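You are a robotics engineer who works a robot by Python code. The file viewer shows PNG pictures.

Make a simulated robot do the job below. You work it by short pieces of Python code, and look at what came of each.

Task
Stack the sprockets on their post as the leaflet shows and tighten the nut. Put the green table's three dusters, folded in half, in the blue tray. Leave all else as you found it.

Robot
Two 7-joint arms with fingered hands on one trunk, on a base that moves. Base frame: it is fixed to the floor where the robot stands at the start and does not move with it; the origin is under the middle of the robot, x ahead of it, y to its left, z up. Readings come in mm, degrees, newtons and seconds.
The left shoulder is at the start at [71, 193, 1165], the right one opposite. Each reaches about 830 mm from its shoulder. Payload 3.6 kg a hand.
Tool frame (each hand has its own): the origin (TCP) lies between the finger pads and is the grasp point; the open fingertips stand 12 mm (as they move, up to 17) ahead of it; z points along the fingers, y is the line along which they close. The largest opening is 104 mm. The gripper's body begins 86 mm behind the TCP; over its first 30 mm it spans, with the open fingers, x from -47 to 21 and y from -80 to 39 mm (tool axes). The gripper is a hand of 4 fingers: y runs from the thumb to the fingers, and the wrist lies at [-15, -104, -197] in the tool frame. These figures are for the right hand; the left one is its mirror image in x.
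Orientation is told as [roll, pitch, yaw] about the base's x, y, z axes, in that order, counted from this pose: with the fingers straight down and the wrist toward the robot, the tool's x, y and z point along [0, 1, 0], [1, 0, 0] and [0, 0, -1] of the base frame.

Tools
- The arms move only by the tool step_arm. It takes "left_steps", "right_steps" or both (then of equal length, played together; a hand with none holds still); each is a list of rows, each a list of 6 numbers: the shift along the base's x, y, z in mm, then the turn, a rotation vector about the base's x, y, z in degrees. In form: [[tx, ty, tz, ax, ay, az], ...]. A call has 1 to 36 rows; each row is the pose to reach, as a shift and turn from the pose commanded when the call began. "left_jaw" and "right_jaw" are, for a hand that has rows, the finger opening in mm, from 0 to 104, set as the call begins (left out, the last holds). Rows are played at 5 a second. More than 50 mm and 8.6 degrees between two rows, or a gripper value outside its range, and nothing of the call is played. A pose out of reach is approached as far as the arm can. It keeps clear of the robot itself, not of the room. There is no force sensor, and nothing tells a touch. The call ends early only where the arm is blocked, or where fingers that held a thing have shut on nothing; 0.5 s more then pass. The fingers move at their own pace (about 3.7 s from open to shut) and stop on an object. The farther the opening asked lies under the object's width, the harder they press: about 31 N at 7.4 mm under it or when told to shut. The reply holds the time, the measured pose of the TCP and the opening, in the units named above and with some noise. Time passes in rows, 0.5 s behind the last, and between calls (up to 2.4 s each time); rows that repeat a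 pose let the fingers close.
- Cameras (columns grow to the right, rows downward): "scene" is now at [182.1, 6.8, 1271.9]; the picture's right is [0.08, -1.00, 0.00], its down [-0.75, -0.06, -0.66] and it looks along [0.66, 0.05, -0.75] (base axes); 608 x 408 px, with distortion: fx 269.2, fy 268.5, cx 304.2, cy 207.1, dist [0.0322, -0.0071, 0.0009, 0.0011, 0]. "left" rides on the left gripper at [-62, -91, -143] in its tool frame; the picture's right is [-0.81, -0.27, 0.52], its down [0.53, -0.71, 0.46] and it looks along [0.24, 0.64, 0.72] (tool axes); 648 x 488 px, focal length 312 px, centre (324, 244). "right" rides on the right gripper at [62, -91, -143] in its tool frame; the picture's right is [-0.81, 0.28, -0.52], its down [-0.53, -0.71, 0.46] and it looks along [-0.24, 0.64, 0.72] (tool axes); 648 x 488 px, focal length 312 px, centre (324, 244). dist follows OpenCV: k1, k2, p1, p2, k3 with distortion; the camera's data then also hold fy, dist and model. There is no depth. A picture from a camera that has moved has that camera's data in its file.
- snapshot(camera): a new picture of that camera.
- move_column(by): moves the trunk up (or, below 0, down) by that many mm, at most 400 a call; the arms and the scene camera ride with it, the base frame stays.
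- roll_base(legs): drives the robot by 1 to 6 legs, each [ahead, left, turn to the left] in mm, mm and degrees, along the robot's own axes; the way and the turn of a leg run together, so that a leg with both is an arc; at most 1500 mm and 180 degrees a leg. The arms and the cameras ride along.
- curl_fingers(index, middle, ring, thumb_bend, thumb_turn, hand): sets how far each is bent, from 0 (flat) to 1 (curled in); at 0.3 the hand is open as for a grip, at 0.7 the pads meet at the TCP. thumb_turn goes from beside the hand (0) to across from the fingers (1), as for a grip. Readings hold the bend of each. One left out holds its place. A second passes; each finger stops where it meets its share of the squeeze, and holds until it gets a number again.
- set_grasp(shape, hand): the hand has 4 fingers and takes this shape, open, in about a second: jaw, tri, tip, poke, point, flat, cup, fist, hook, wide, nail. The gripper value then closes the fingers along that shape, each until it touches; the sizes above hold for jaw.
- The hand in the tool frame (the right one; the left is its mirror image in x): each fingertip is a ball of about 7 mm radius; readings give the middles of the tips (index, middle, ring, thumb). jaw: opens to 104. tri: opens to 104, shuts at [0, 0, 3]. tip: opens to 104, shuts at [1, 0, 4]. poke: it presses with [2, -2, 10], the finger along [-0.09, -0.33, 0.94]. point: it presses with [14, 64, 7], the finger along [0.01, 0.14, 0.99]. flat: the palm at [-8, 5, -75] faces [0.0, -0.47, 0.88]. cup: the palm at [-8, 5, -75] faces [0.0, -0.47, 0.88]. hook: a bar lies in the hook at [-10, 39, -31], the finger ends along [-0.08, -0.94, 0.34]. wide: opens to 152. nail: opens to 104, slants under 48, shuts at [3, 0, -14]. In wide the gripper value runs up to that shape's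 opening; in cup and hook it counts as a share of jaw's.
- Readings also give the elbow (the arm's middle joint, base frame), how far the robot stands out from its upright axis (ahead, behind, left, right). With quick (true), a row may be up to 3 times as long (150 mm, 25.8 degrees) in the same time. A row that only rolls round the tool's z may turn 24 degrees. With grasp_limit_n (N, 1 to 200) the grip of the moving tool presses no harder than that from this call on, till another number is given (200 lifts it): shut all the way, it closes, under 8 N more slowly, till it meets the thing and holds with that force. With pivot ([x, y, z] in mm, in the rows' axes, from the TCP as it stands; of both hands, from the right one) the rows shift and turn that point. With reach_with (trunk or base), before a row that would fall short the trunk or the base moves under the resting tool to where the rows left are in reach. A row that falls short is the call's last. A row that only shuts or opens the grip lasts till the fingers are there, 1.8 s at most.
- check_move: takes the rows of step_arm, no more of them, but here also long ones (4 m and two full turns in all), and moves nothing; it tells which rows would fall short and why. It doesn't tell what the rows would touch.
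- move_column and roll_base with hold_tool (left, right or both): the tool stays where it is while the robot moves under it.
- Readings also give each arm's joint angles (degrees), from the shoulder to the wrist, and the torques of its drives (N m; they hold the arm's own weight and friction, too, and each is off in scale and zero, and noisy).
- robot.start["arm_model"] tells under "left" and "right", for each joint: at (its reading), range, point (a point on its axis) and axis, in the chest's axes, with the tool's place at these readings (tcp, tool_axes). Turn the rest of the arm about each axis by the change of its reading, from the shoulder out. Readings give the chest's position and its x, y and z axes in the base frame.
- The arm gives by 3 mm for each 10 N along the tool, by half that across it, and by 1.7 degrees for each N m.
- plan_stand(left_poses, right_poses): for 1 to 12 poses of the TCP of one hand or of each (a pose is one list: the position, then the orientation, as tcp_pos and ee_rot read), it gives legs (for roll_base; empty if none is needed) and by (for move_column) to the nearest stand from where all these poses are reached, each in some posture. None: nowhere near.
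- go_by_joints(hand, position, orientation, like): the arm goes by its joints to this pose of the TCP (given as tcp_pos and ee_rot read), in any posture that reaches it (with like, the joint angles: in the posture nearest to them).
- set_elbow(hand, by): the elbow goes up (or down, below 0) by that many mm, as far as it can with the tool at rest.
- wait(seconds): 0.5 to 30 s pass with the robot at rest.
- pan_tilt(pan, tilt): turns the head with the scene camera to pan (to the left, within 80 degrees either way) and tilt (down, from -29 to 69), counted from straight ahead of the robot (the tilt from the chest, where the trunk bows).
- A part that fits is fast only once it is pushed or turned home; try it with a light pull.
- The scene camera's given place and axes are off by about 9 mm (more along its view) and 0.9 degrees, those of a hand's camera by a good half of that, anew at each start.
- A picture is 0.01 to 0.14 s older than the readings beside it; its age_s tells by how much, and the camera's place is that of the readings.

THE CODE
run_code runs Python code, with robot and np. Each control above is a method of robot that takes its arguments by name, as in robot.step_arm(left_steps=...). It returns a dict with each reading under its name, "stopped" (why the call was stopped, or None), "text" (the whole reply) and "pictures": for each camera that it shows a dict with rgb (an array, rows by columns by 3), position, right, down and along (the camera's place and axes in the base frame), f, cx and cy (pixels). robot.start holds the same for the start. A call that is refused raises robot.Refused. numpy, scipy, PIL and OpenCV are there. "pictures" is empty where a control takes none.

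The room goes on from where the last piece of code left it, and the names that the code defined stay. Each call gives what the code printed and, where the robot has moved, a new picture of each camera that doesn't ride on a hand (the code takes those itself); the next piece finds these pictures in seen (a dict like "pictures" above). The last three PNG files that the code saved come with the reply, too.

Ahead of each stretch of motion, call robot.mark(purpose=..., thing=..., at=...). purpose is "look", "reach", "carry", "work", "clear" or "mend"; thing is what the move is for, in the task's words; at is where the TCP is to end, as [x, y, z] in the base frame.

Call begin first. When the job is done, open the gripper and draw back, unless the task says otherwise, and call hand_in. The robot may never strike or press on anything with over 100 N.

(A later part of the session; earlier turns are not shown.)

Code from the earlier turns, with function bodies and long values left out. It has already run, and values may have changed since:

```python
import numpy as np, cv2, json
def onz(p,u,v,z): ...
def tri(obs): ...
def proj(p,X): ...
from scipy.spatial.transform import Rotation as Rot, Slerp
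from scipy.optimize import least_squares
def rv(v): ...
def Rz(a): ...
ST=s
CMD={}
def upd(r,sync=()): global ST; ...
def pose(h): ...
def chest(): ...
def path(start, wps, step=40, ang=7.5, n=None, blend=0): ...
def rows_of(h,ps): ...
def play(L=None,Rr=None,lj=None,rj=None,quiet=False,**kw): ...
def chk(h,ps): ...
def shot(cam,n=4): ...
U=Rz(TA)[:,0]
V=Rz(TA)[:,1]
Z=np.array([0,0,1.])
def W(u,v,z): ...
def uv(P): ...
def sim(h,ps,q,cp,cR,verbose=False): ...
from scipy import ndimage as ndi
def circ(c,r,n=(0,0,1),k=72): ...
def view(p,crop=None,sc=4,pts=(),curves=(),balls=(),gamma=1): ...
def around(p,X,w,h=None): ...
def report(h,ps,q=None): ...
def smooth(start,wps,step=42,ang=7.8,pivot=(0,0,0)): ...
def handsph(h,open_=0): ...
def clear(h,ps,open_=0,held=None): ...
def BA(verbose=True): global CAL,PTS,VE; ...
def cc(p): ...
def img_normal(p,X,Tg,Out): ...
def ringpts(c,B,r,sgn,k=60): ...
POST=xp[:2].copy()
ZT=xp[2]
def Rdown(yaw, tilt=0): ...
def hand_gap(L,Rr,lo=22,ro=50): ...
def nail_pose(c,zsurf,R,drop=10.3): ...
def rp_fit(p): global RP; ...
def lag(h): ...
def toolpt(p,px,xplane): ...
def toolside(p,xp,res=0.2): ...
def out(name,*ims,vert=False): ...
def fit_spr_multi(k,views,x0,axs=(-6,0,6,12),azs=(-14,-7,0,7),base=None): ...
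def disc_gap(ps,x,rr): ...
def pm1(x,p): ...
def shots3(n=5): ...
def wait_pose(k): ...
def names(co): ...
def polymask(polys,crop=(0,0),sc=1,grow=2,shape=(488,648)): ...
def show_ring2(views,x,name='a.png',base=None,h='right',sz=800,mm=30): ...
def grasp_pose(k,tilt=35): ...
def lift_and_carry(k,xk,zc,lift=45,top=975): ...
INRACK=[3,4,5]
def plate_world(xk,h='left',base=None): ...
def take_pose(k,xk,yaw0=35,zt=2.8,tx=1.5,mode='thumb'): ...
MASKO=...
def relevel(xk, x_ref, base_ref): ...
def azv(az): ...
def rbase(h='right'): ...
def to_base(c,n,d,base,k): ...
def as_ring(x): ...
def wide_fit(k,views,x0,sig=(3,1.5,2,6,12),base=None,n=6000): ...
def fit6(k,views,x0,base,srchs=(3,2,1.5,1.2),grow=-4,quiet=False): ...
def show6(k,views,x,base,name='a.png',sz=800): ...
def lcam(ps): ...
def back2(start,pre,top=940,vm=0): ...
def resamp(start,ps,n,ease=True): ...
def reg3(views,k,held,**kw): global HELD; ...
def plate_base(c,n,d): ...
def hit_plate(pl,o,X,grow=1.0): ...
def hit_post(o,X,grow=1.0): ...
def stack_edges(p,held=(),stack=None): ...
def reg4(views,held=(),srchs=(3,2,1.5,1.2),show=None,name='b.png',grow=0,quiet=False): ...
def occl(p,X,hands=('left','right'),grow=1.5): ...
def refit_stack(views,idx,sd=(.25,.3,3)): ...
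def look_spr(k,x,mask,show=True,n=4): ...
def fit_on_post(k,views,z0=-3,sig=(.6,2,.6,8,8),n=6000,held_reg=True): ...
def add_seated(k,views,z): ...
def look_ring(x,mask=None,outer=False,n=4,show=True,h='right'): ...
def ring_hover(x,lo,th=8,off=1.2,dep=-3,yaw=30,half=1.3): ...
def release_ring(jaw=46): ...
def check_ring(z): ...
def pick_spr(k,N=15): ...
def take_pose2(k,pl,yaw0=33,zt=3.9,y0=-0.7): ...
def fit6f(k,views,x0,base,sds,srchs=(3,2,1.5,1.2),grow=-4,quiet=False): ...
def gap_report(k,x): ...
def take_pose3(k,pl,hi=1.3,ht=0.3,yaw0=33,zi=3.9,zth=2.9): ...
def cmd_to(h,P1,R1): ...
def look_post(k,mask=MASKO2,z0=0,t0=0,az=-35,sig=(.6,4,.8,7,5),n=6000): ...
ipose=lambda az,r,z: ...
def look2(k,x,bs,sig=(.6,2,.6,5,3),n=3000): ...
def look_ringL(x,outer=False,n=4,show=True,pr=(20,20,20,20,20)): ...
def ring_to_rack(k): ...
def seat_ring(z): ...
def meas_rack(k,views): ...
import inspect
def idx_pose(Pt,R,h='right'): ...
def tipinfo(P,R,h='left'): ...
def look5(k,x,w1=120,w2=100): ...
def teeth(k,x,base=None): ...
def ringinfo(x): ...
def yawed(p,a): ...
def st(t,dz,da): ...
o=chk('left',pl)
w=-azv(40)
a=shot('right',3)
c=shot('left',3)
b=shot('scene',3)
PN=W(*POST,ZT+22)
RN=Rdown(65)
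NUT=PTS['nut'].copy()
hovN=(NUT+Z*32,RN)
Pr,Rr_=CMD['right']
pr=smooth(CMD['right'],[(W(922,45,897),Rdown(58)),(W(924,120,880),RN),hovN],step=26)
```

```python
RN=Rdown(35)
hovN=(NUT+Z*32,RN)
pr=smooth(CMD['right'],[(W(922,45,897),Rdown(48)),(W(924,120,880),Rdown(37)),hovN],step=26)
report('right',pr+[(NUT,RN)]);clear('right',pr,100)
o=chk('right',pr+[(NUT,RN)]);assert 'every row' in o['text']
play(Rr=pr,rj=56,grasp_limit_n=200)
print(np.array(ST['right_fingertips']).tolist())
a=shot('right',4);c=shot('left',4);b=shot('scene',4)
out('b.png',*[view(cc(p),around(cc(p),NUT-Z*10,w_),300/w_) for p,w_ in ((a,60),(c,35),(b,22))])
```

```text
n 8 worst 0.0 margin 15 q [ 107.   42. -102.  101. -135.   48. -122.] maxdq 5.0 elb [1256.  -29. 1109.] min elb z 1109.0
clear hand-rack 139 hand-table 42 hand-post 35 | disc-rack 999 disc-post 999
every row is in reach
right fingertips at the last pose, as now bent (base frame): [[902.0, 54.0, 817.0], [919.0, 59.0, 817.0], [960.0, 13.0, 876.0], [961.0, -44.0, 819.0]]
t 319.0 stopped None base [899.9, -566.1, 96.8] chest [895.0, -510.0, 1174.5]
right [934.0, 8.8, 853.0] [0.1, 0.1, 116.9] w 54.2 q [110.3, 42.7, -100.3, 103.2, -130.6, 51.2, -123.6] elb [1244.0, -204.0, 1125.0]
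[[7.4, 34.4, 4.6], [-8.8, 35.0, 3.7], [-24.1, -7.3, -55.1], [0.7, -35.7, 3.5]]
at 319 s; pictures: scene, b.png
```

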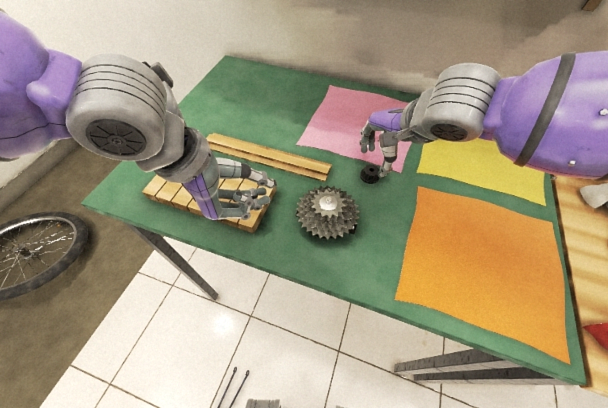

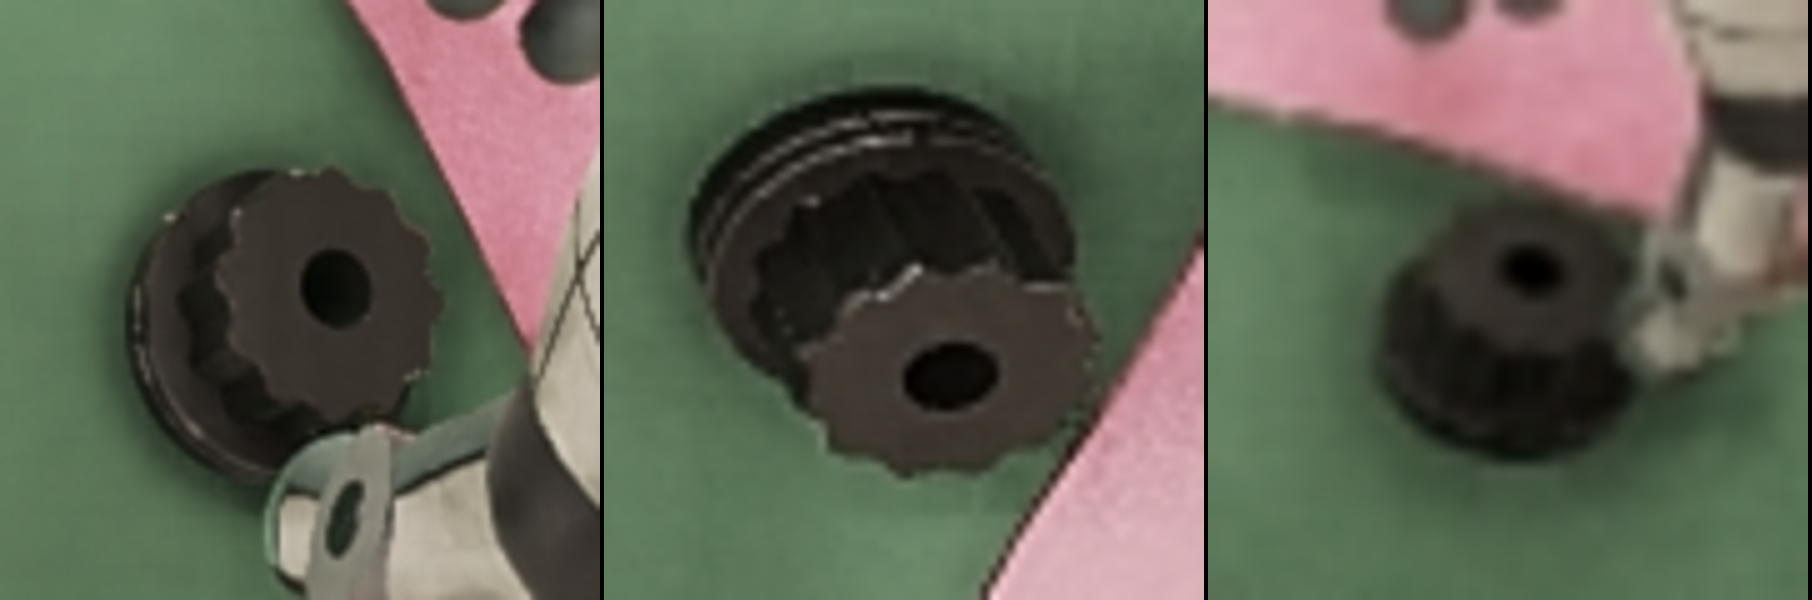

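```python
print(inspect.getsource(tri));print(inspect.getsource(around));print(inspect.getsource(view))
def unzoom(p,X,w_,sc,xy):
    cr=around(cc(p),X,w_);return (cr[0]+(xy[0]+.5)/sc-.5,cr[1]+(xy[1]+.5)/sc-.5)
obs=[(cc(p),unzoom(p,NUT-Z*10,w_,300/w_,xy)) for p,w_,xy in ((a,60,(335,289)),(c,35,(347,376)),(b,22,(323,268)))]
o=least_squares(lambda X:np.concatenate([(proj(p,X)[0]-np.array(q))*w for (p,q),w in zip(obs,(1,.7,1))]),NUT);print(uv(o.x),o.fun.round(1))
NT_=o.x
print(uv(onz(obs[0][0],obs[0][1],822)) if True else '')
cv=[circ(NT_,4.6,k=20),circ(NT_,16,k=48),circ(NT_-Z*15,20.5,k=60),circ(NT_-Z*21.5,20.5,k=60)]
out('b.png',*[view(cc(p),around(cc(p),NUT-Z*10,w_),300/w_,curves=cv) for p,w_ in ((a,50),(c,32),(b,20))])
```

```text
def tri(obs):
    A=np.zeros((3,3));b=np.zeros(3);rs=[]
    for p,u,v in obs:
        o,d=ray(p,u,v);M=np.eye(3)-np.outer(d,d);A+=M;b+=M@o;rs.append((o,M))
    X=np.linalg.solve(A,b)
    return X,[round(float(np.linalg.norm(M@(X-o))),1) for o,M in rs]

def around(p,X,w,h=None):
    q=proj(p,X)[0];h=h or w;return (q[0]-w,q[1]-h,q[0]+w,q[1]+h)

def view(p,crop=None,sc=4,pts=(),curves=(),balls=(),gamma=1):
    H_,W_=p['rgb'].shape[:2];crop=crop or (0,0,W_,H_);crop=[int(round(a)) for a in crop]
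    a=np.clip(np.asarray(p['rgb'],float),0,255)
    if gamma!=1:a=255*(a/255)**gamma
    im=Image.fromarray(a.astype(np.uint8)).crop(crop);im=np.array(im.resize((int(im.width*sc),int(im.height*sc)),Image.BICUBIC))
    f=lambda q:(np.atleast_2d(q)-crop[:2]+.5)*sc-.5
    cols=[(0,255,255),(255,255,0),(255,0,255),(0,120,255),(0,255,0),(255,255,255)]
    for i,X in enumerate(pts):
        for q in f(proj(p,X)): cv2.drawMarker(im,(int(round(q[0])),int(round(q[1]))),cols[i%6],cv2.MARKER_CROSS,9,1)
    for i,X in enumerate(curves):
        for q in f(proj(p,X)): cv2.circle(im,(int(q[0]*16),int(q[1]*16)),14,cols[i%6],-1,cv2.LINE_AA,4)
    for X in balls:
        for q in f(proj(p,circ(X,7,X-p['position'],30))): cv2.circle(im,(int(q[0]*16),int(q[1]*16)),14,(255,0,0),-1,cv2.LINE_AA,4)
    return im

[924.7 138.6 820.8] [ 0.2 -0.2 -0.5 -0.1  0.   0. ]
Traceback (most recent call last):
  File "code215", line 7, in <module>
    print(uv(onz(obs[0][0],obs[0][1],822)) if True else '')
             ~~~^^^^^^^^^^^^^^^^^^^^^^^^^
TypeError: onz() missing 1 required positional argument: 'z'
at 319 s; pictures: none, as the robot has not moved
```

```python
cv=[circ(NT_,4.6,k=20),circ(NT_,16,k=48),circ(NT_-Z*14,20.5,k=60),circ(NT_-Z*20,20.5,k=60)]
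out('b.png',*[view(cc(p),around(cc(p),NUT-Z*10,w_),300/w_,curves=cv,gamma=.6) for p,w_ in ((a,50),(c,30),(b,20))])
```

```text
at 319 s; pictures: b.png
```

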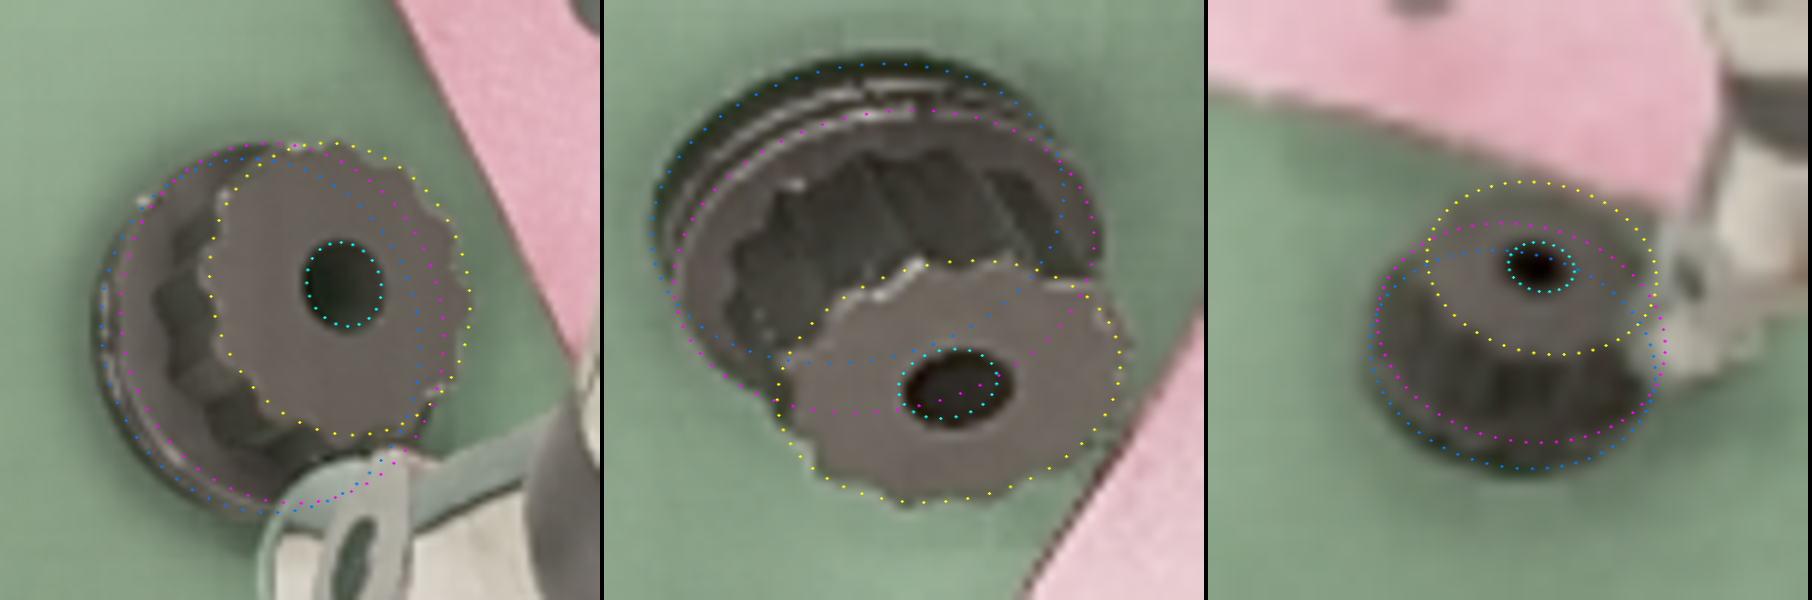

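```python
Pr,Rr_=CMD['right'];Pm,Rm=pose('right')
PG=NT_-Z*1.6-RN@[0,0.3,0]+(Pr-Pm)*[1,1,0]
pr=[(PG+Z*17,RN),(PG+Z*5,RN),(PG,RN)]
robot.mark(purpose='reach',thing='nut',at=PG.round(1).tolist())
play(Rr=pr,rj=44,quiet=True);lag('right')
play(Rr=[CMD['right']]*2,rj=20,grasp_limit_n=18,quiet=True);lag('right')
print(np.array(ST['right_fingertips']).tolist(),ST['right_gripper_width'])
a=shot('right',4);c=shot('left',4);b=shot('scene',4)
out('b.png',*[view(cc(p),around(cc(p),NUT-Z*8,w_),300/w_,curves=cv,gamma=.6) for p,w_ in ((a,70),(c,40),(b,24))])
```

```text
lag uvz [-0.5  0.1 -0.4]
lag uvz [-0.6  0.2  0.2]
[[8.5, 20.5, 4.6], [-9.3, 22.1, 4.1], [-24.9, -6.8, -61.8], [-0.5, -20.8, 2.3]] 27.3
at 322 s; pictures: scene, b.png
```

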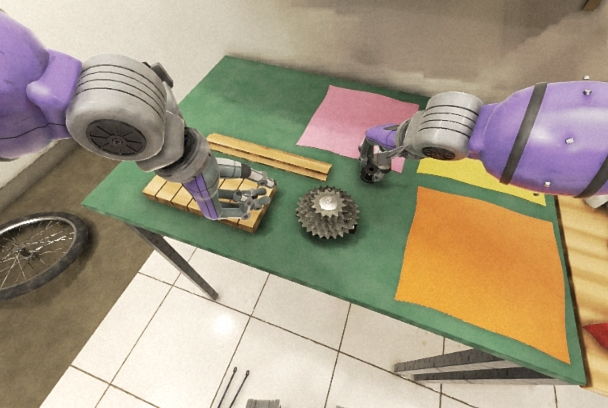

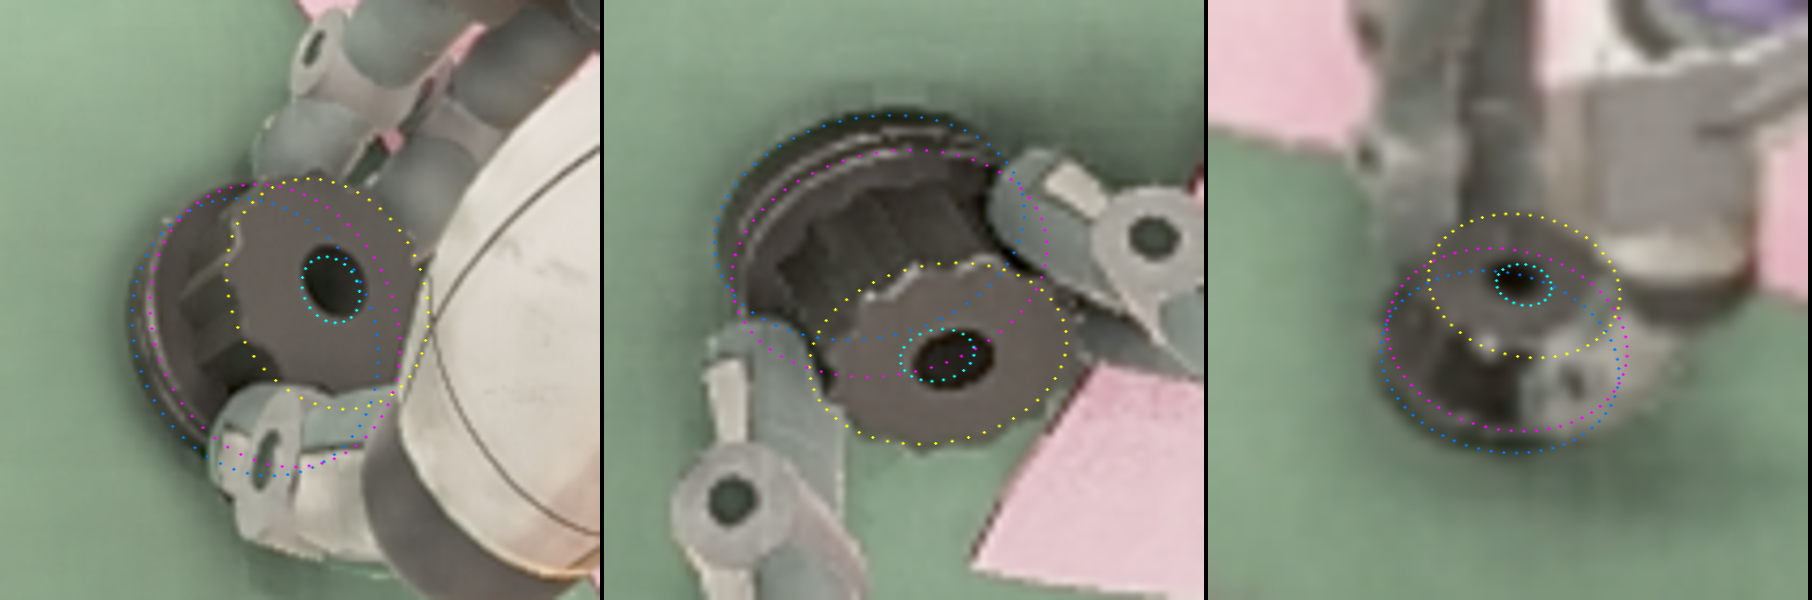

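```python
Pr,Rr_=CMD['right']
R70=Rdown(70);HP=W(*POST,ZT+38)-R70@[0,0.8,0]
pr=[(Pr+Z*10,Rr_)]+smooth((Pr+Z*10,Rr_),[(W(918,128,872),Rdown(38)),(W(888,52,912),Rdown(58)),(HP+Z*8,R70)],step=30)+[(HP,R70)]
report('right',pr);hand_gap([CMD['left']],pr,13,30)
o=chk('right',pr);assert 'every row' in o['text']
robot.mark(purpose='carry',thing='nut',at=HP.round(1).tolist())
play(Rr=pr);lag('right')
print(np.array(ST['right_fingertips']).tolist(),ST['right_gripper_width'],{k:v for k,v in ST.items() if 'allow' in k})
a=shot('right',4);c=shot('left',4);b=shot('scene',4)
reg4([a,c,b])
X=W(*POST,ZT+22)
out('b.png',*[view(cc(p),around(cc(p),X,w_),310/w_,gamma=.7) for p,w_ in ((a,85),(c,62),(b,34))])
```

```text
n 9 worst 0.0 margin 22 q [ 116.   42. -101.  121. -118.   48. -145.] maxdq 5.0 elb [1255.  -24. 1150.] min elb z 1112.0
hand gap 50
every row is in reach
right fingertips at the last pose, as now bent (base frame): [[837.0, -119.0, 895.0], [844.0, -102.0, 895.0], [877.0, -102.0, 961.0], [878.0, -130.0, 897.0]]
t 324.0 stopped None base [899.9, -566.1, 96.8] chest [895.0, -510.0, 1174.3]
right [858.9, -120.5, 898.9] [-0.2, 0.0, 152.1] w 26.1 q [116.1, 41.7, -101.0, 121.6, -118.7, 48.0, -145.2] elb [1239.0, -198.0, 1149.0]
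lag uvz [-0.1 -0.1 -0.3]
[[8.9, 20.9, 3.9], [-8.8, 19.0, 2.4], [-24.6, -4.0, -65.2], [0.3, -19.9, 2.7]] 26.1 {"right joints allow a turn about the tool's z of": [330.0, -10.0]}
right shift [-0.6  0.3] 119 res 0.25
left shift [0.7 0.1] 97 res 0.22
scene shift [-0.3  0.4] 194 res 0.36
at 324 s; pictures: scene, b.png
```

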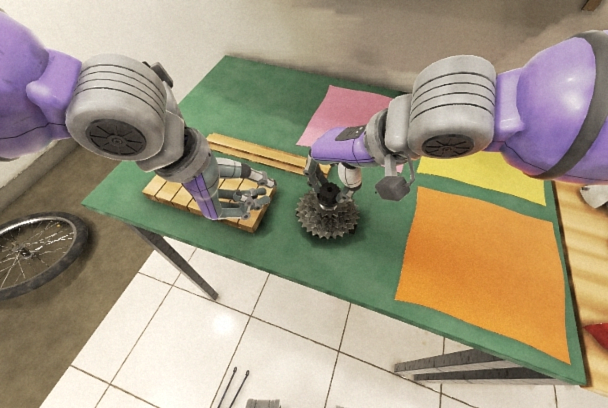

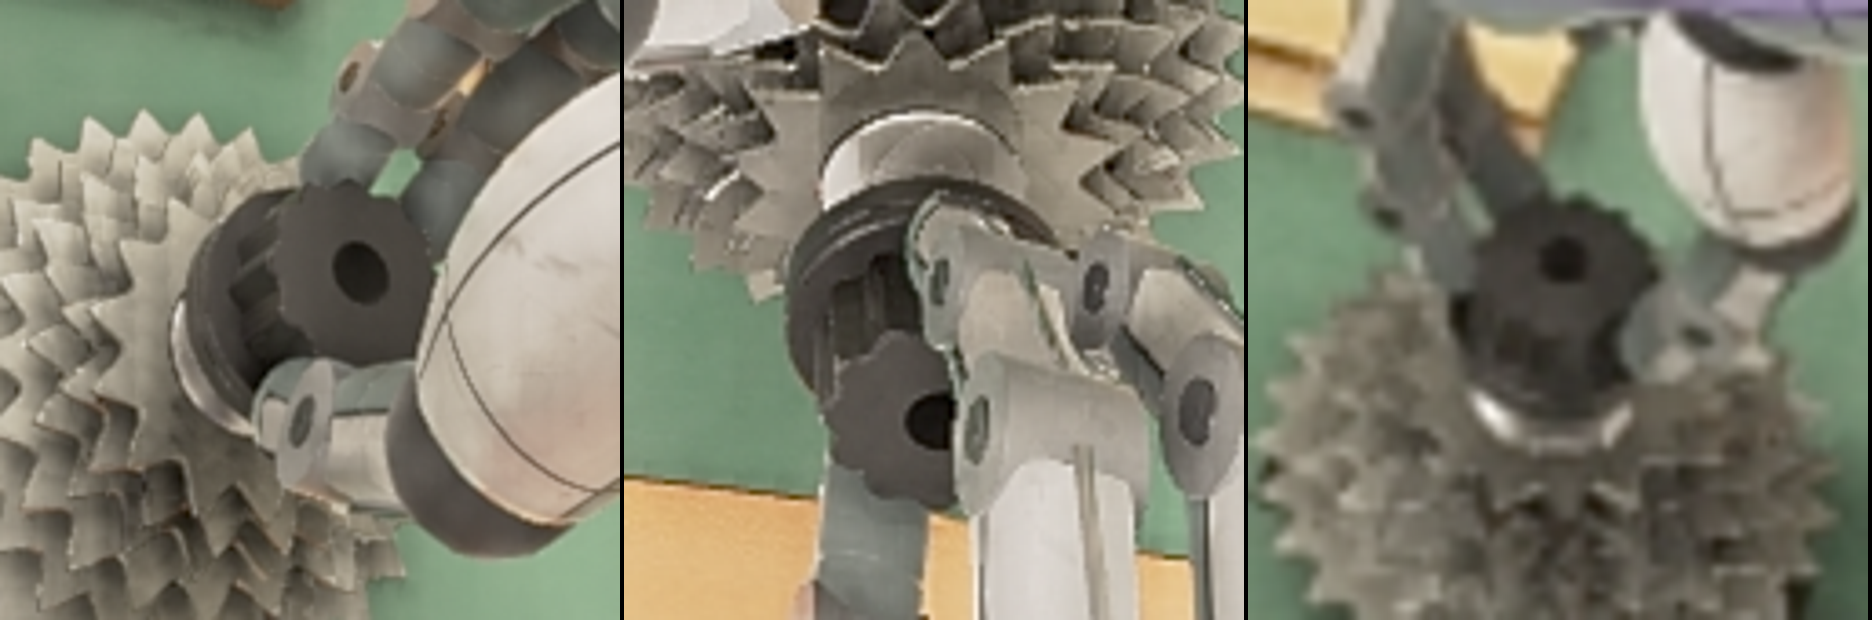

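```python
def nut_model(y,p):
    # y: top centre (u,v,z rel. post), tilt u, tilt v (deg), H, Rf, rhole, flute phase, Rb
    c=W(POST[0]+y[0],POST[1]+y[1],ZT+y[2]);n=Z+U*np.radians(y[3])+V*np.radians(y[4]);n/=np.linalg.norm(n)
    e1=U-n*(U@n);e1/=np.linalg.norm(e1);e2=np.cross(n,e1);B=np.stack([e1,e2],1)
    Xh,Th,Oh=ringpts(c,B,y[7],-1,24)
    Xb,Tb,Ob=ringpts(c-n*(y[5]-.5),B,y[6],1,72);Xt,Tt,Ot=ringpts(c-n*(y[5]-6.5),B,y[6],1,72)
    Xc,Tc,Oc=ringpts(c,B,y[9],1,72);t=np.arctan2(Oc@e2,Oc@e1);Xc=Xc+Oc*(0.55*np.cos(12*t-np.radians(y[8]*12)))[:,None]
    v=lambda X:(p['position']-X)/np.linalg.norm(p['position']-X,axis=1,keepdims=True)
    use=np.r_[np.ones(24,bool),(v(Xb)*Ob).sum(1)>.03,((v(Xt)*Ot).sum(1)<-.0)&((v(Xt)*Ot).sum(1)>-.2),(v(Xc)*Oc).sum(1)<-.05]
    return np.vstack([Xh,Xb,Xt,Xc]),np.vstack([Th,Tb,Tt,Tc]),np.vstack([Oh,Ob,Ot,Oc]),use
def fit_nut(views,y0,sg,srchs=(5,3,2,1.5),show=True):
    vs=[cc(p) for p in views];y=np.array(y0,float);y0=y.copy()
    L=[np.asarray(p['rgb'],float).mean(2) for p in views]
    for sr in srchs:
        D=[]
        for p,im in zip(vs,L):
            X,Tg,O,use=nut_model(y,p);n=img_normal(p,X,Tg,O);q=proj(p,X)
            s_=np.arange(-sr-1,sr+1.01,.25);S=q[:,None]+n[:,None]*s_[None,:,None]
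            pf=ndi.map_coordinates(im,[S[...,1],S[...,0]],order=1,mode='nearest');g=ndi.gaussian_filter1d(pf,2,axis=1,order=1,mode='nearest')*4
            g[:24]*=-1
            w=g*np.exp(-.5*(s_/(1.3*sr))**2);w[:,:3]=0;w[:,-3:]=0;i=w.argmax(1);k=np.arange(len(i))
            ins=pf[k,np.clip(i-8,0,len(s_)-1)];ins[:24]=pf[k[:24],np.clip(i[:24]+8,0,len(s_)-1)]
            ok=use&(g[k,i]>7)&(ins<62)&~occl(p,X,grow=-3)
            D.append((p,q+n*s_[i][:,None],n,ok))
        rr=lambda y:[((proj(p,nut_model(y,p)[0])-e)*n).sum(1)[ok] for p,e,n,ok in D]
        def res(y):
            r=np.concatenate(rr(y))/.3;s2=max(1,sr)**2;return np.r_[np.sign(r)*np.sqrt(s2*np.log1p(r*r/s2)),(y-y0)/sg*2]
        o=least_squares(res,y);y=o.x
    with np.printoptions(precision=2): print('nut',y,[(len(r),round(float(np.median(np.abs(r))),2) if len(r) else None) for r in rr(y)],'\n bottom centre',y[:2]-np.radians(y[3:5])*y[5],'z %.2f'%(y[2]-y[5]))
    if show:
        ims=[]
        for p,e,n,ok in D:
            X,_,_,use=nut_model(y,p);c0=W(POST[0]+y[0],POST[1]+y[1],ZT+y[2]-10);ww=32*p['f']/((c0-p['position'])@p['along'])
            ims.append(view(p,around(p,c0,ww),310/ww,curves=[X[ok],X[:0],X[:0],X[use&~ok]],gamma=.6))
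        out('a.png',*ims)
    return y
obs=[(cc(p),)+unzoom(p,X,w_,310/w_,xy) for p,w_,xy in ((a,85,(360,272)),(c,62,(936-624,422)),(b,34,(1564-1248,258)))]
T_,e_=tri(obs);print(uv(T_)-np.r_[POST,ZT],e_)
d=uv(T_)-np.r_[POST,ZT]
yn=fit_nut([a,c,b],np.r_[d,0,0,21.5,21,4.8,0,15.4],np.r_[3,3,3,8,8,.7,.5,.3,30,.5])
```

```text
[-0.9 -1.6 40.6] [0.1, 0.5, 0.4]
nut [-0.94 -1.1  40.45 -2.36 -0.45 22.14 20.95  5.08  3.6  15.53] [(68, 0.18), (66, 0.22), (88, 0.24)] 
 bottom centre [-0.03 -0.92] z 18.31
at 324 s; pictures: a.png
```

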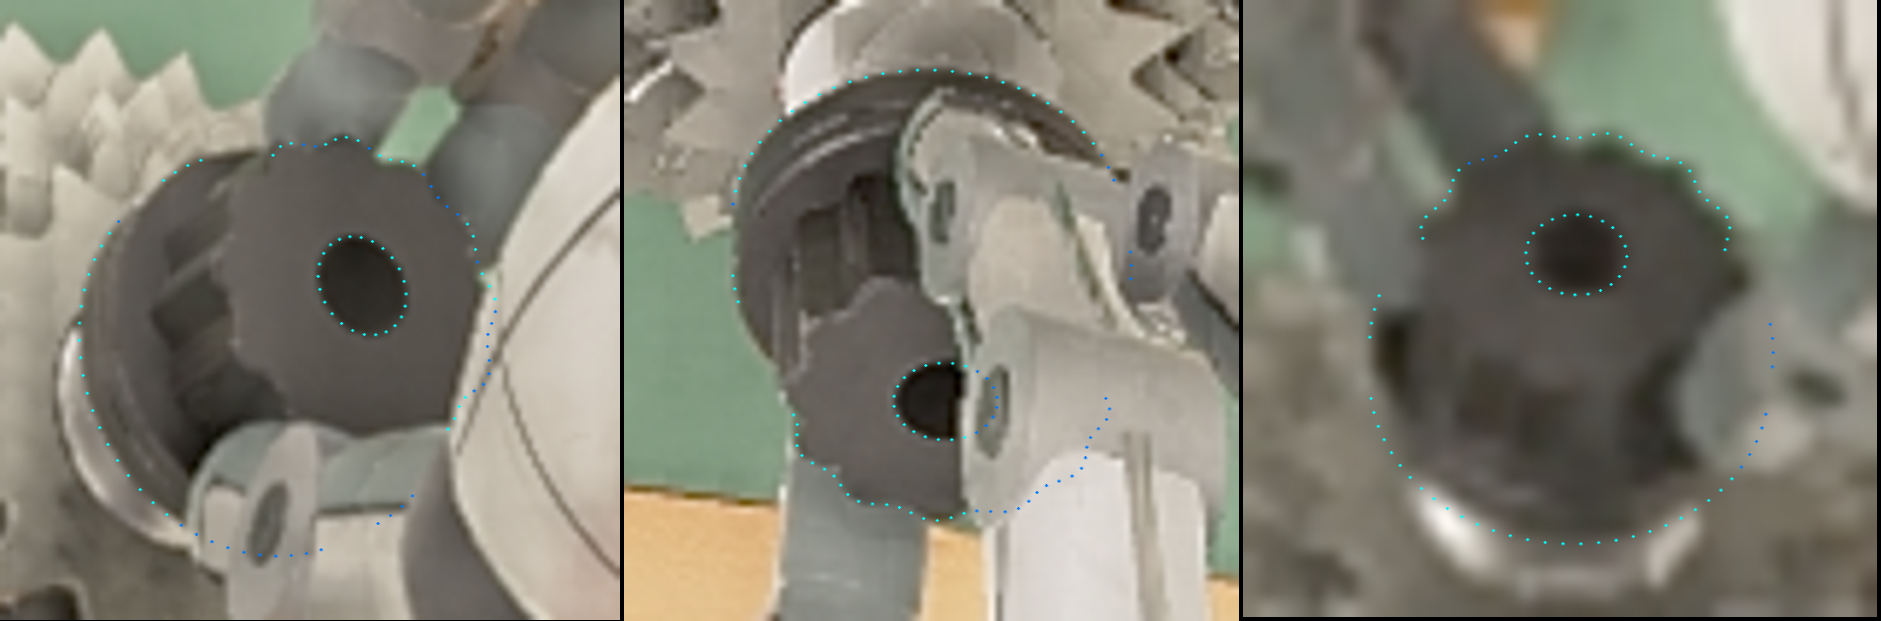

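```python
Pr,Rr_=CMD['right'];Pm,Rm=pose('right')
n=Z+U*np.radians(yn[3])+V*np.radians(yn[4]);n/=np.linalg.norm(n)
cb=W(POST[0]+yn[0],POST[1]+yn[1],ZT+yn[2])-n*yn[5]
Q=rv(np.degrees(np.cross(n,Z)))
def nutpose(zb,turn=0):
    Qt=Rz(-turn)@Q;return (W(*POST,ZT+zb)+Qt@(Pm-cb)+(Pr-Pm)*[1,1,0],Qt@Rr_)
pr=[nutpose(z_) for z_ in (15.5,13.5,12,10.5)]
robot.mark(purpose='carry',thing='nut',at=pr[-1][0].round(1).tolist())
play(Rr=pr,quiet=True);lag('right')
def look_nut(y,show=True):
    a=shot('right',3);c=shot('left',3);b=shot('scene',3);reg4([a,c,b],quiet=True)
    return fit_nut([a,c,b],y,np.r_[3,3,5,6,6,.1,.1,.1,30,.1],show=show)
y=yn.copy();y[:5]=[0,0,10.5+22.1+pose('right')[0][2]-CMD['right'][0][2],0,0]
yn2=look_nut(y)
```

```text
lag uvz [ 0.2  0.3 -0.3]
nut [ 0.38  0.5  32.31 -0.46  0.74 22.12 20.86  5.09  4.38 15.48] [(65, 0.26), (65, 0.22), (88, 0.25)] 
 bottom centre [0.56 0.21] z 10.19
at 325 s; pictures: scene, a.png
```

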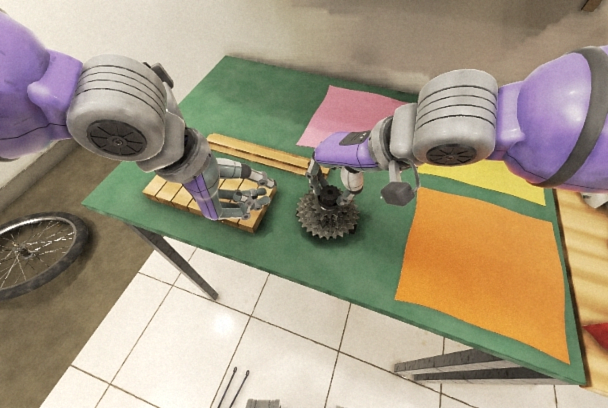

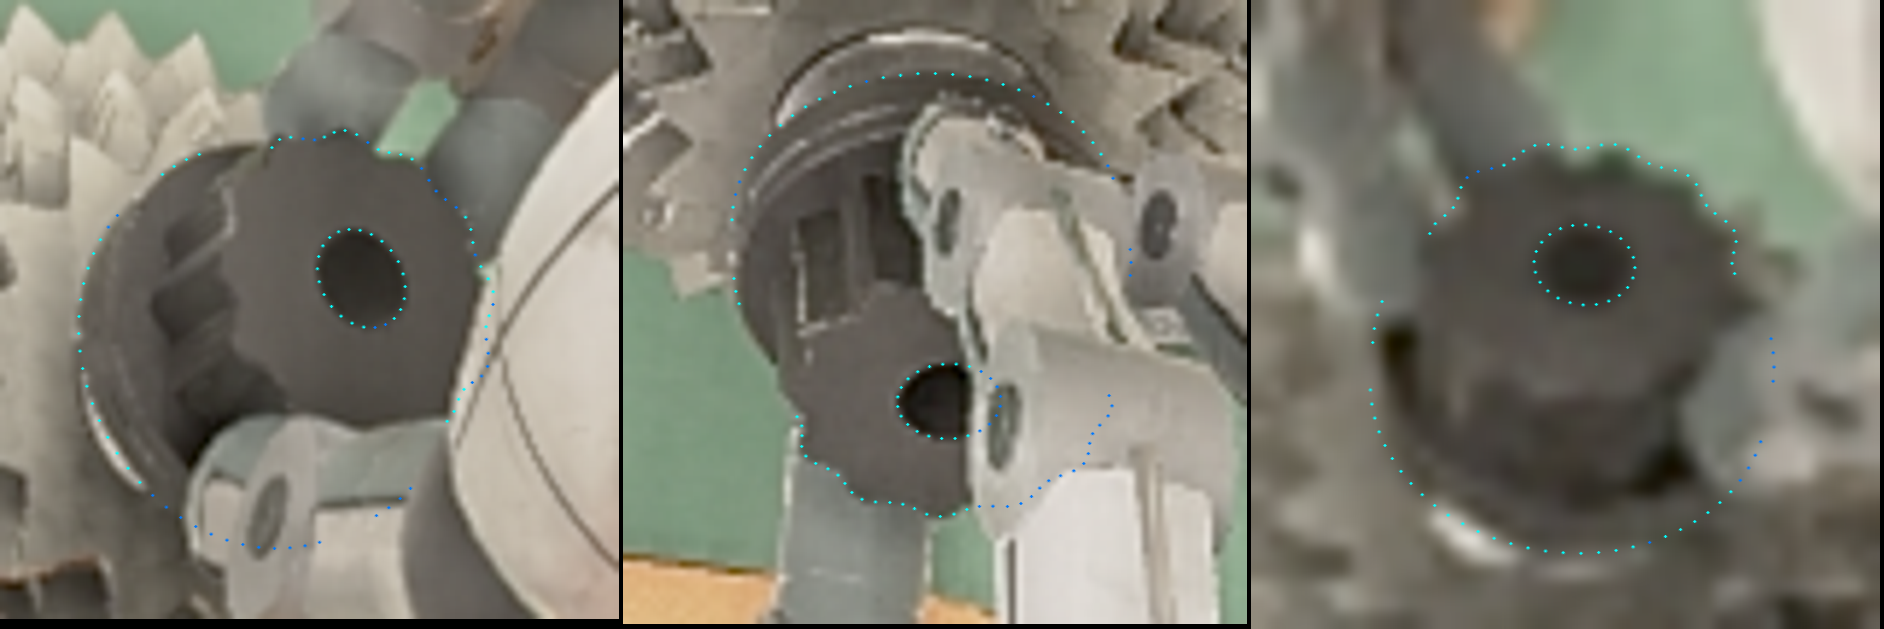

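```python
zb=10.5
for i in range(3):
    zb-=2.6
    play(Rr=[(nutpose(zb+1.3)[0]-U*.3-V*.3,nutpose(0)[1]),(nutpose(zb)[0]-U*.3-V*.3,nutpose(0)[1])],quiet=True);e=lag('right')
    print(zb,ST['right_fingertips'][0],ST['right_fingertips'][3])
    if e[2]>0.9: break
y=yn2.copy();y[:5]=[0,0,zb+22.1+e[2],0,0]
yn2=look_nut(y)
```

```text
lag uvz [-0.4  0.1 -0.1]
7.9 [7.7, 20.1, 3.8] [1.1, -21.7, 2.5]
lag uvz [-0.7  0.2  0.4]
5.300000000000001 [7.7, 20.1, 3.8] [1.1, -21.7, 2.5]
lag uvz [-0.6  0.3  2.5]
2.7000000000000006 [7.7, 20.1, 3.8] [1.1, -21.7, 2.5]
nut [-0.08  0.08 27.58 -0.57 -0.34 22.15 20.86  5.13  3.97 15.48] [(60, 0.25), (54, 0.24), (67, 0.25)] 
 bottom centre [0.15 0.21] z 5.43
at 327 s; pictures: scene, a.png
```

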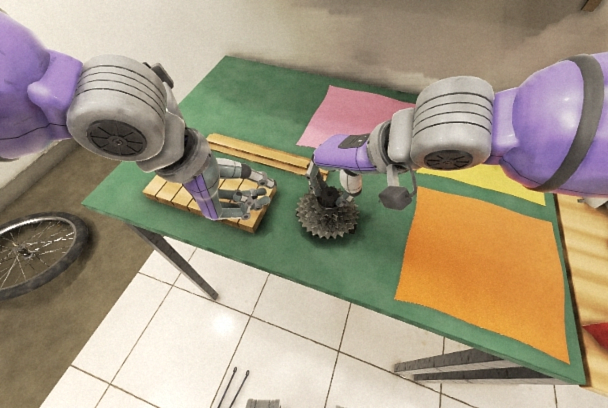

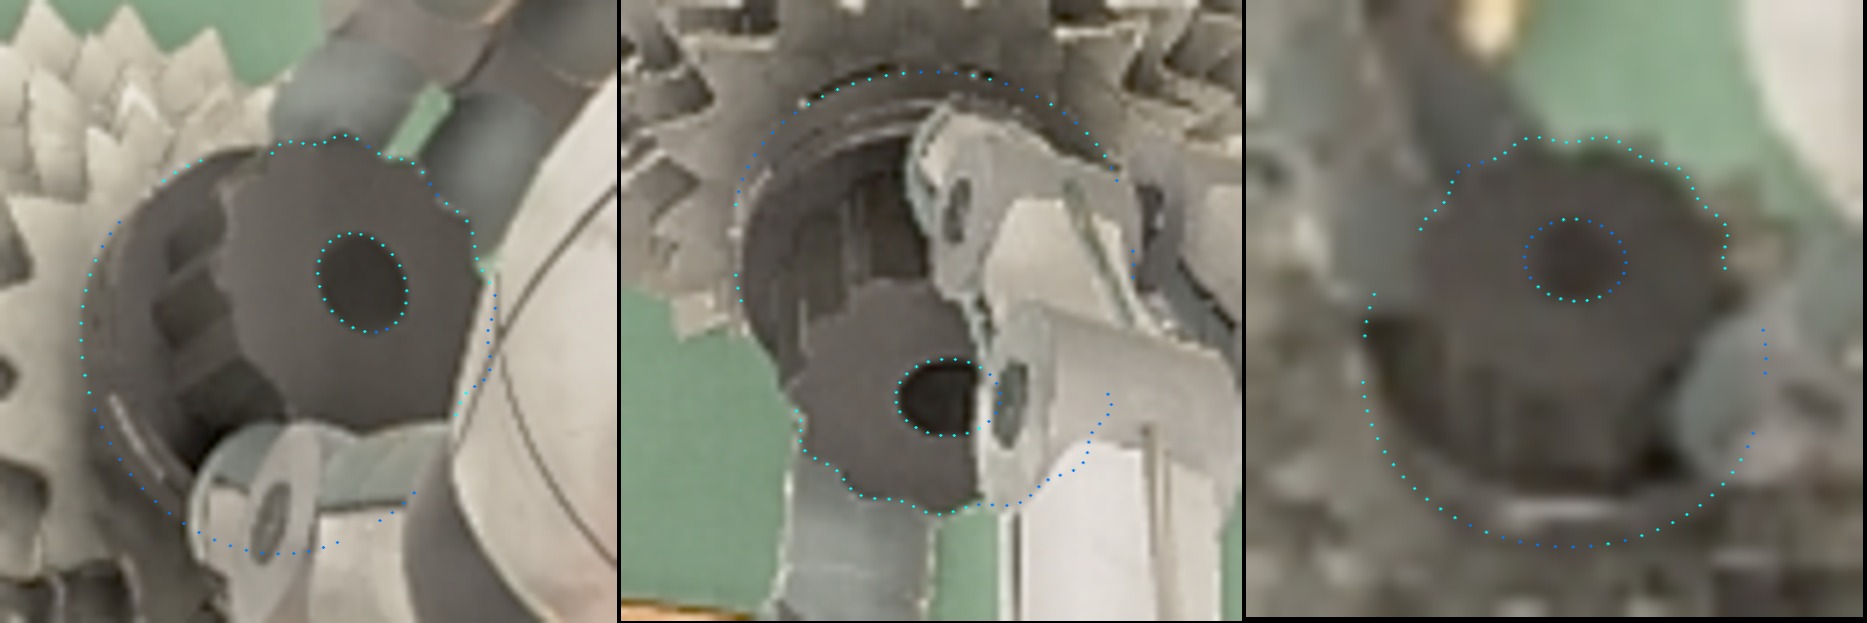

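```python
def turn_poses(start,angs,dzs,axis_xy):
    P,R=start;c0=np.r_[axis_xy[:2],0]
    return [(c0+Rz(-t)@(P-c0)+Z*dz,Rz(-t)@R) for t,dz in zip(angs,dzs)]
def turn_rows(start,ps,angs): return [np.r_[p[0]-start[0],0,0,-t].tolist() for p,t in zip(ps,angs)]
AX=W(POST[0]-.1,POST[1]-.1,0)
angs=np.arange(15,301,15);ps=turn_poses(CMD['right'],angs,0*angs,AX)
hand_gap([CMD['left']],ps,13,30)
print(handsph('right',30).round(0))
o=robot.check_move(right_steps=turn_rows(CMD['right'],ps,angs));print(o['text'])
q,worst,mm,qs,el=sim('right',ps,ST['right_joint angles'],*chest());print(worst,mm,qs[::3].round(0),uv(el)[::3].round(0))
```

```text
hand gap -7
[[   6.   22.    3.    8.]
 [   8.   29.  -14.   10.]
 [   8.   36.  -38.   11.]
 [  10.   30.  -60.   12.]
 [  10.   22.  -85.   14.]
 [ -11.   22.    3.    8.]
 [ -12.   29.  -14.   10.]
 [ -12.   36.  -38.   11.]
 [ -12.   30.  -60.   12.]
 [ -12.   22.  -85.   14.]
 [ -27.   22.    3.    8.]
 [ -31.   29.  -14.   10.]
 [ -31.   36.  -38.   11.]
 [ -35.   30.  -60.   12.]
 [ -35.   22.  -85.   14.]
 [  -0.  -23.    3.    8.]
 [  -0.  -33.  -15.   12.]
 [  -0.  -42.  -40.   14.]
 [  -0.  -51.  -68.   19.]
 [  -0.  -55. -100.   20.]
 [ -12.  -10. -112.   34.]
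 [ -12.  -50. -148.   38.]
 [ -15. -104. -197.   55.]
 [  62.  -91. -143.   28.]]
every row is in reach
right fingertips at the last pose, as now bent (base frame): [[846.0, -137.0, 880.0], [838.0, -122.0, 880.0], [850.0, -93.0, 947.0], [876.0, -108.0, 879.0]]
0.0722044621771425 1.0 [[ 110.   42. -100.  125. -135.   55. -122.]
 [ 104.   27.  -94.  126. -145.   97.  -77.]
 [ 113.   10. -102.  110. -120.  113.  -32.]
 [ 117.    1. -105.   86.  -91.  114.    1.]
 [ 114.    1. -101.   68.  -73.  113.   29.]
 [ 111.   11.  -95.   67.  -60.  101.   63.]
 [ 109.   27.  -93.   84.  -58.   74.  100.]] [[1255.  -26. 1126.]
 [1180.  -14. 1090.]
 [1087.   -8. 1131.]
 [1038.  -19. 1151.]
 [1038.  -20. 1136.]
 [1088.   -9. 1122.]
 [1178.   -8. 1118.]]
at 327 s; pictures: scene
```

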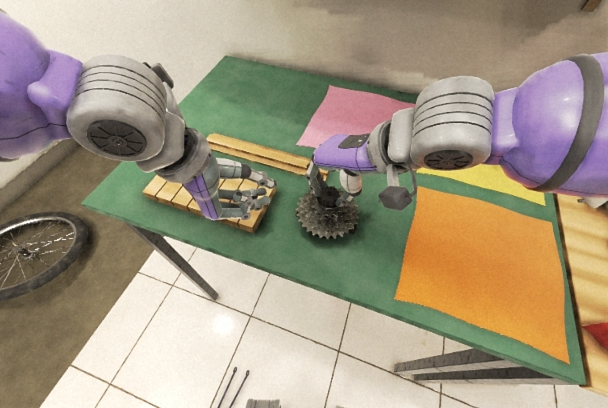

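```python
def turn(angs,dzs,L=None,rj=None,quick=False,**kw):
    st=CMD['right'];ps=turn_poses(st,angs,dzs,AX);a=dict(kw);a['right_steps']=turn_rows(st,ps,angs)
    if L: L=L+[L[-1]]*(len(ps)-len(L));a['left_steps']=rows_of('left',L)
    if rj is not None:a['right_jaw']=float(rj)
    if quick:a['quick']=True
    r=upd(robot.step_arm(**a));CMD['right']=ps[-1]
    if L: CMD['left']=L[-1]
    Pm,Rm=pose('right');ea=np.degrees(Rot.from_matrix(Rm@ps[-1][1].T).as_rotvec())
    print('t',ST.get('time'),'stopped',r['stopped'],'rot lag',ea.round(1),'z',round(Pm[2]-ZT,1),'w',ST['right_gripper_width'],'tq',ST['right_joint torques']);lag('right')
    if r['stopped']: print(r['text'][:500])
    return r
Pc,Rc_=CMD['left'];pl=path(CMD['left'],[(Pc+azv(258)*75+Z*5,Rc_)],step=20)
angs=np.r_[8,20,np.arange(35,156,15)];ps=turn_poses(CMD['right'],angs,0*angs,AX)
hand_gap(pl,ps,13,30);hand_gap([pl[-1]],turn_poses(CMD['right'],np.arange(15,301,15),np.zeros(20),AX),13,30)
o=chk('left',pl);assert 'every row' in o['text']
robot.mark(purpose='work',thing='nut',at=ps[-1][0].round(1).tolist())
try: r=turn(angs,0*angs,L=pl)
except robot.Refused as e:
    print(e);r=turn(angs,0*angs,L=pl,quick=True)
y=yn2.copy();y[2]-=1;y[8]=(y[8]-155)%30
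yn3=look_nut(y)
```

```text
hand gap 56
hand gap 55
left hand would fall short: row 2, 3, 4 (row 2: joint 3, 7 at its end (1 is at the shoulder); short by 16.0 mm and 0.0 degrees; another posture of the arm reaches the last pose; with reach_with the robot looks for a place from which the rows are in reach)
left fingertips at the last pose, as now bent (base frame): [[672.0, -146.0, 900.0], [682.0, -161.0, 900.0], [657.0, -196.0, 950.0], [689.0, -146.0, 925.0]]
Traceback (most recent call last):
  File "code223", line 15, in <module>
    o=chk('left',pl);assert 'every row' in o['text']
                            ^^^^^^^^^^^^^^^^^^^^^^^^
AssertionError
at 327 s; pictures: scene
```

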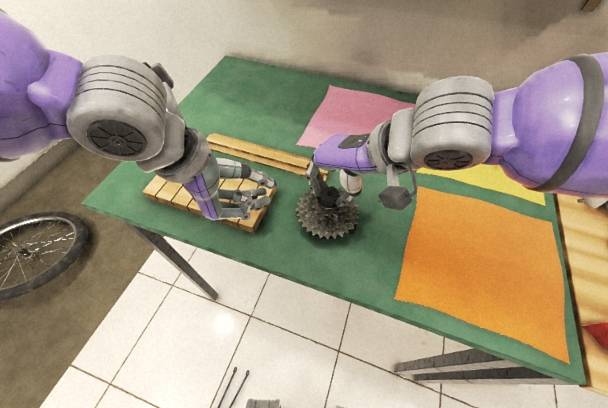

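```python
PARKL=(W(690,10,905),Rdown(-80))
pl=smooth(CMD['left'],[PARKL],step=30,ang=8.3);print(len(pl))
angs=np.r_[6,14,np.arange(25,160,12.)];ps=turn_poses(CMD['right'],angs,0*angs,AX);print(len(angs))
hand_gap(pl,ps,13,30);hand_gap([pl[-1]],turn_poses(CMD['right'],np.arange(15,301,15),np.zeros(20),AX),13,30)
INRACK[:]=[5];clear('left',pl,13);report('left',pl)
o=chk('left',pl)
```

```text
19
14
hand gap -15
hand gap 7
clear hand-rack 68 hand-table 87 hand-post 88 | disc-rack 999 disc-post 999
n 19 worst 0.0 margin 9 q [ 134.   47. -125.   91.  141.  -51.  -78.] maxdq 5.0 elb [ 504. -249. 1211.] min elb z 1211.0
every row is in reach
left fingertips at the last pose, as now bent (base frame): [[699.0, -95.0, 901.0], [699.0, -77.0, 901.0], [677.0, -62.0, 961.0], [671.0, -87.0, 902.0]]
at 327 s; pictures: scene
```

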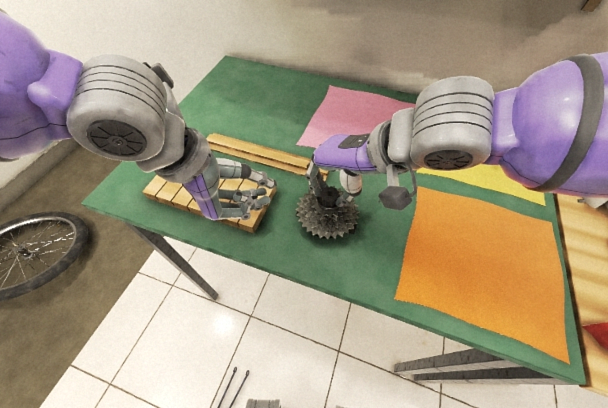

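```python
PARKL=(W(625,10,905),Rdown(-80))
Pc,Rc_=CMD['left'];sl=Slerp([0,1],Rot.from_matrix([Rc_,PARKL[1]]))
pl=smooth(CMD['left'],[(W(680,0,910),sl(.45).as_matrix()),PARKL],step=30,ang=8.3);print(len(pl))
angs=np.r_[3,7,12,np.linspace(19,155,len(pl)-3)];ps=turn_poses(CMD['right'],angs,0*angs,AX);print(angs.round(0))
hand_gap(pl,ps,13,30);hand_gap([pl[-1]],turn_poses(CMD['right'],np.arange(15,301,15),np.zeros(20),AX),13,30)
clear('left',pl,13);report('left',pl)
o=chk('left',pl)
```

```text
19
[  3.   7.  12.  19.  28.  37.  46.  55.  64.  73.  82.  92. 101. 110. 119. 128. 137. 146. 155.]
hand gap 48
hand gap 64
clear hand-rack 32 hand-table 88 hand-post 93 | disc-rack 999 disc-post 999
n 19 worst 0.0 margin 6 q [ 135.   50. -128.   82.  146.  -59.  -89.] maxdq 5.0 elb [ 496. -261. 1210.] min elb z 1210.0
every row is in reach
left fingertips at the last pose, as now bent (base frame): [[635.0, -86.0, 901.0], [634.0, -68.0, 901.0], [613.0, -53.0, 961.0], [606.0, -78.0, 902.0]]
at 327 s; pictures: scene
```

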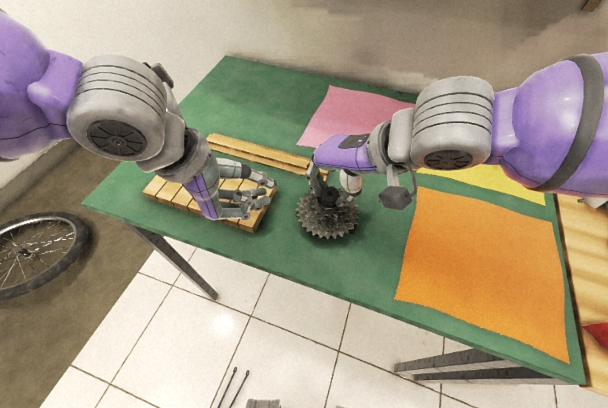

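```python
robot.mark(purpose='work',thing='nut',at=ps[-1][0].round(1).tolist())
try: r=turn(angs,0*angs,L=pl)
except robot.Refused as e:
    print(e);r=turn(angs,0*angs,L=pl,quick=True)
print(ST['right_fingertips'],{k:v for k,v in ST.items() if 'allow' in k})
y=yn2.copy();y[2]-=1;y[8]=(y[8]-155)%30
yn3=look_nut(y)
```

```text
t 331.6 stopped None rot lag [-0.  -0.2  0. ] z 23.8 w 27.3 tq [13.46, -0.09, 4.85, -0.69, -0.42, 0.21, 0.18]
lag uvz [ 0.  -1.   1.8]
[[7.8, 20.7, 4.4], [-9.6, 18.5, 2.8], [-24.6, -4.0, -65.2], [1.0, -21.2, 2.5]] {"left joints allow a turn about the tool's z of": [110.0, -50.0], "right joints allow a turn about the tool's z of": [180.0, -160.0]}
nut [-0.99  0.92 28.55 -1.11  1.79 22.15 20.79  5.1  26.67 15.45] [(55, 0.2), (41, 0.36), (36, 1.43)] 
 bottom centre [-0.56  0.23] z 6.40
at 332 s; pictures: scene, a.png
```

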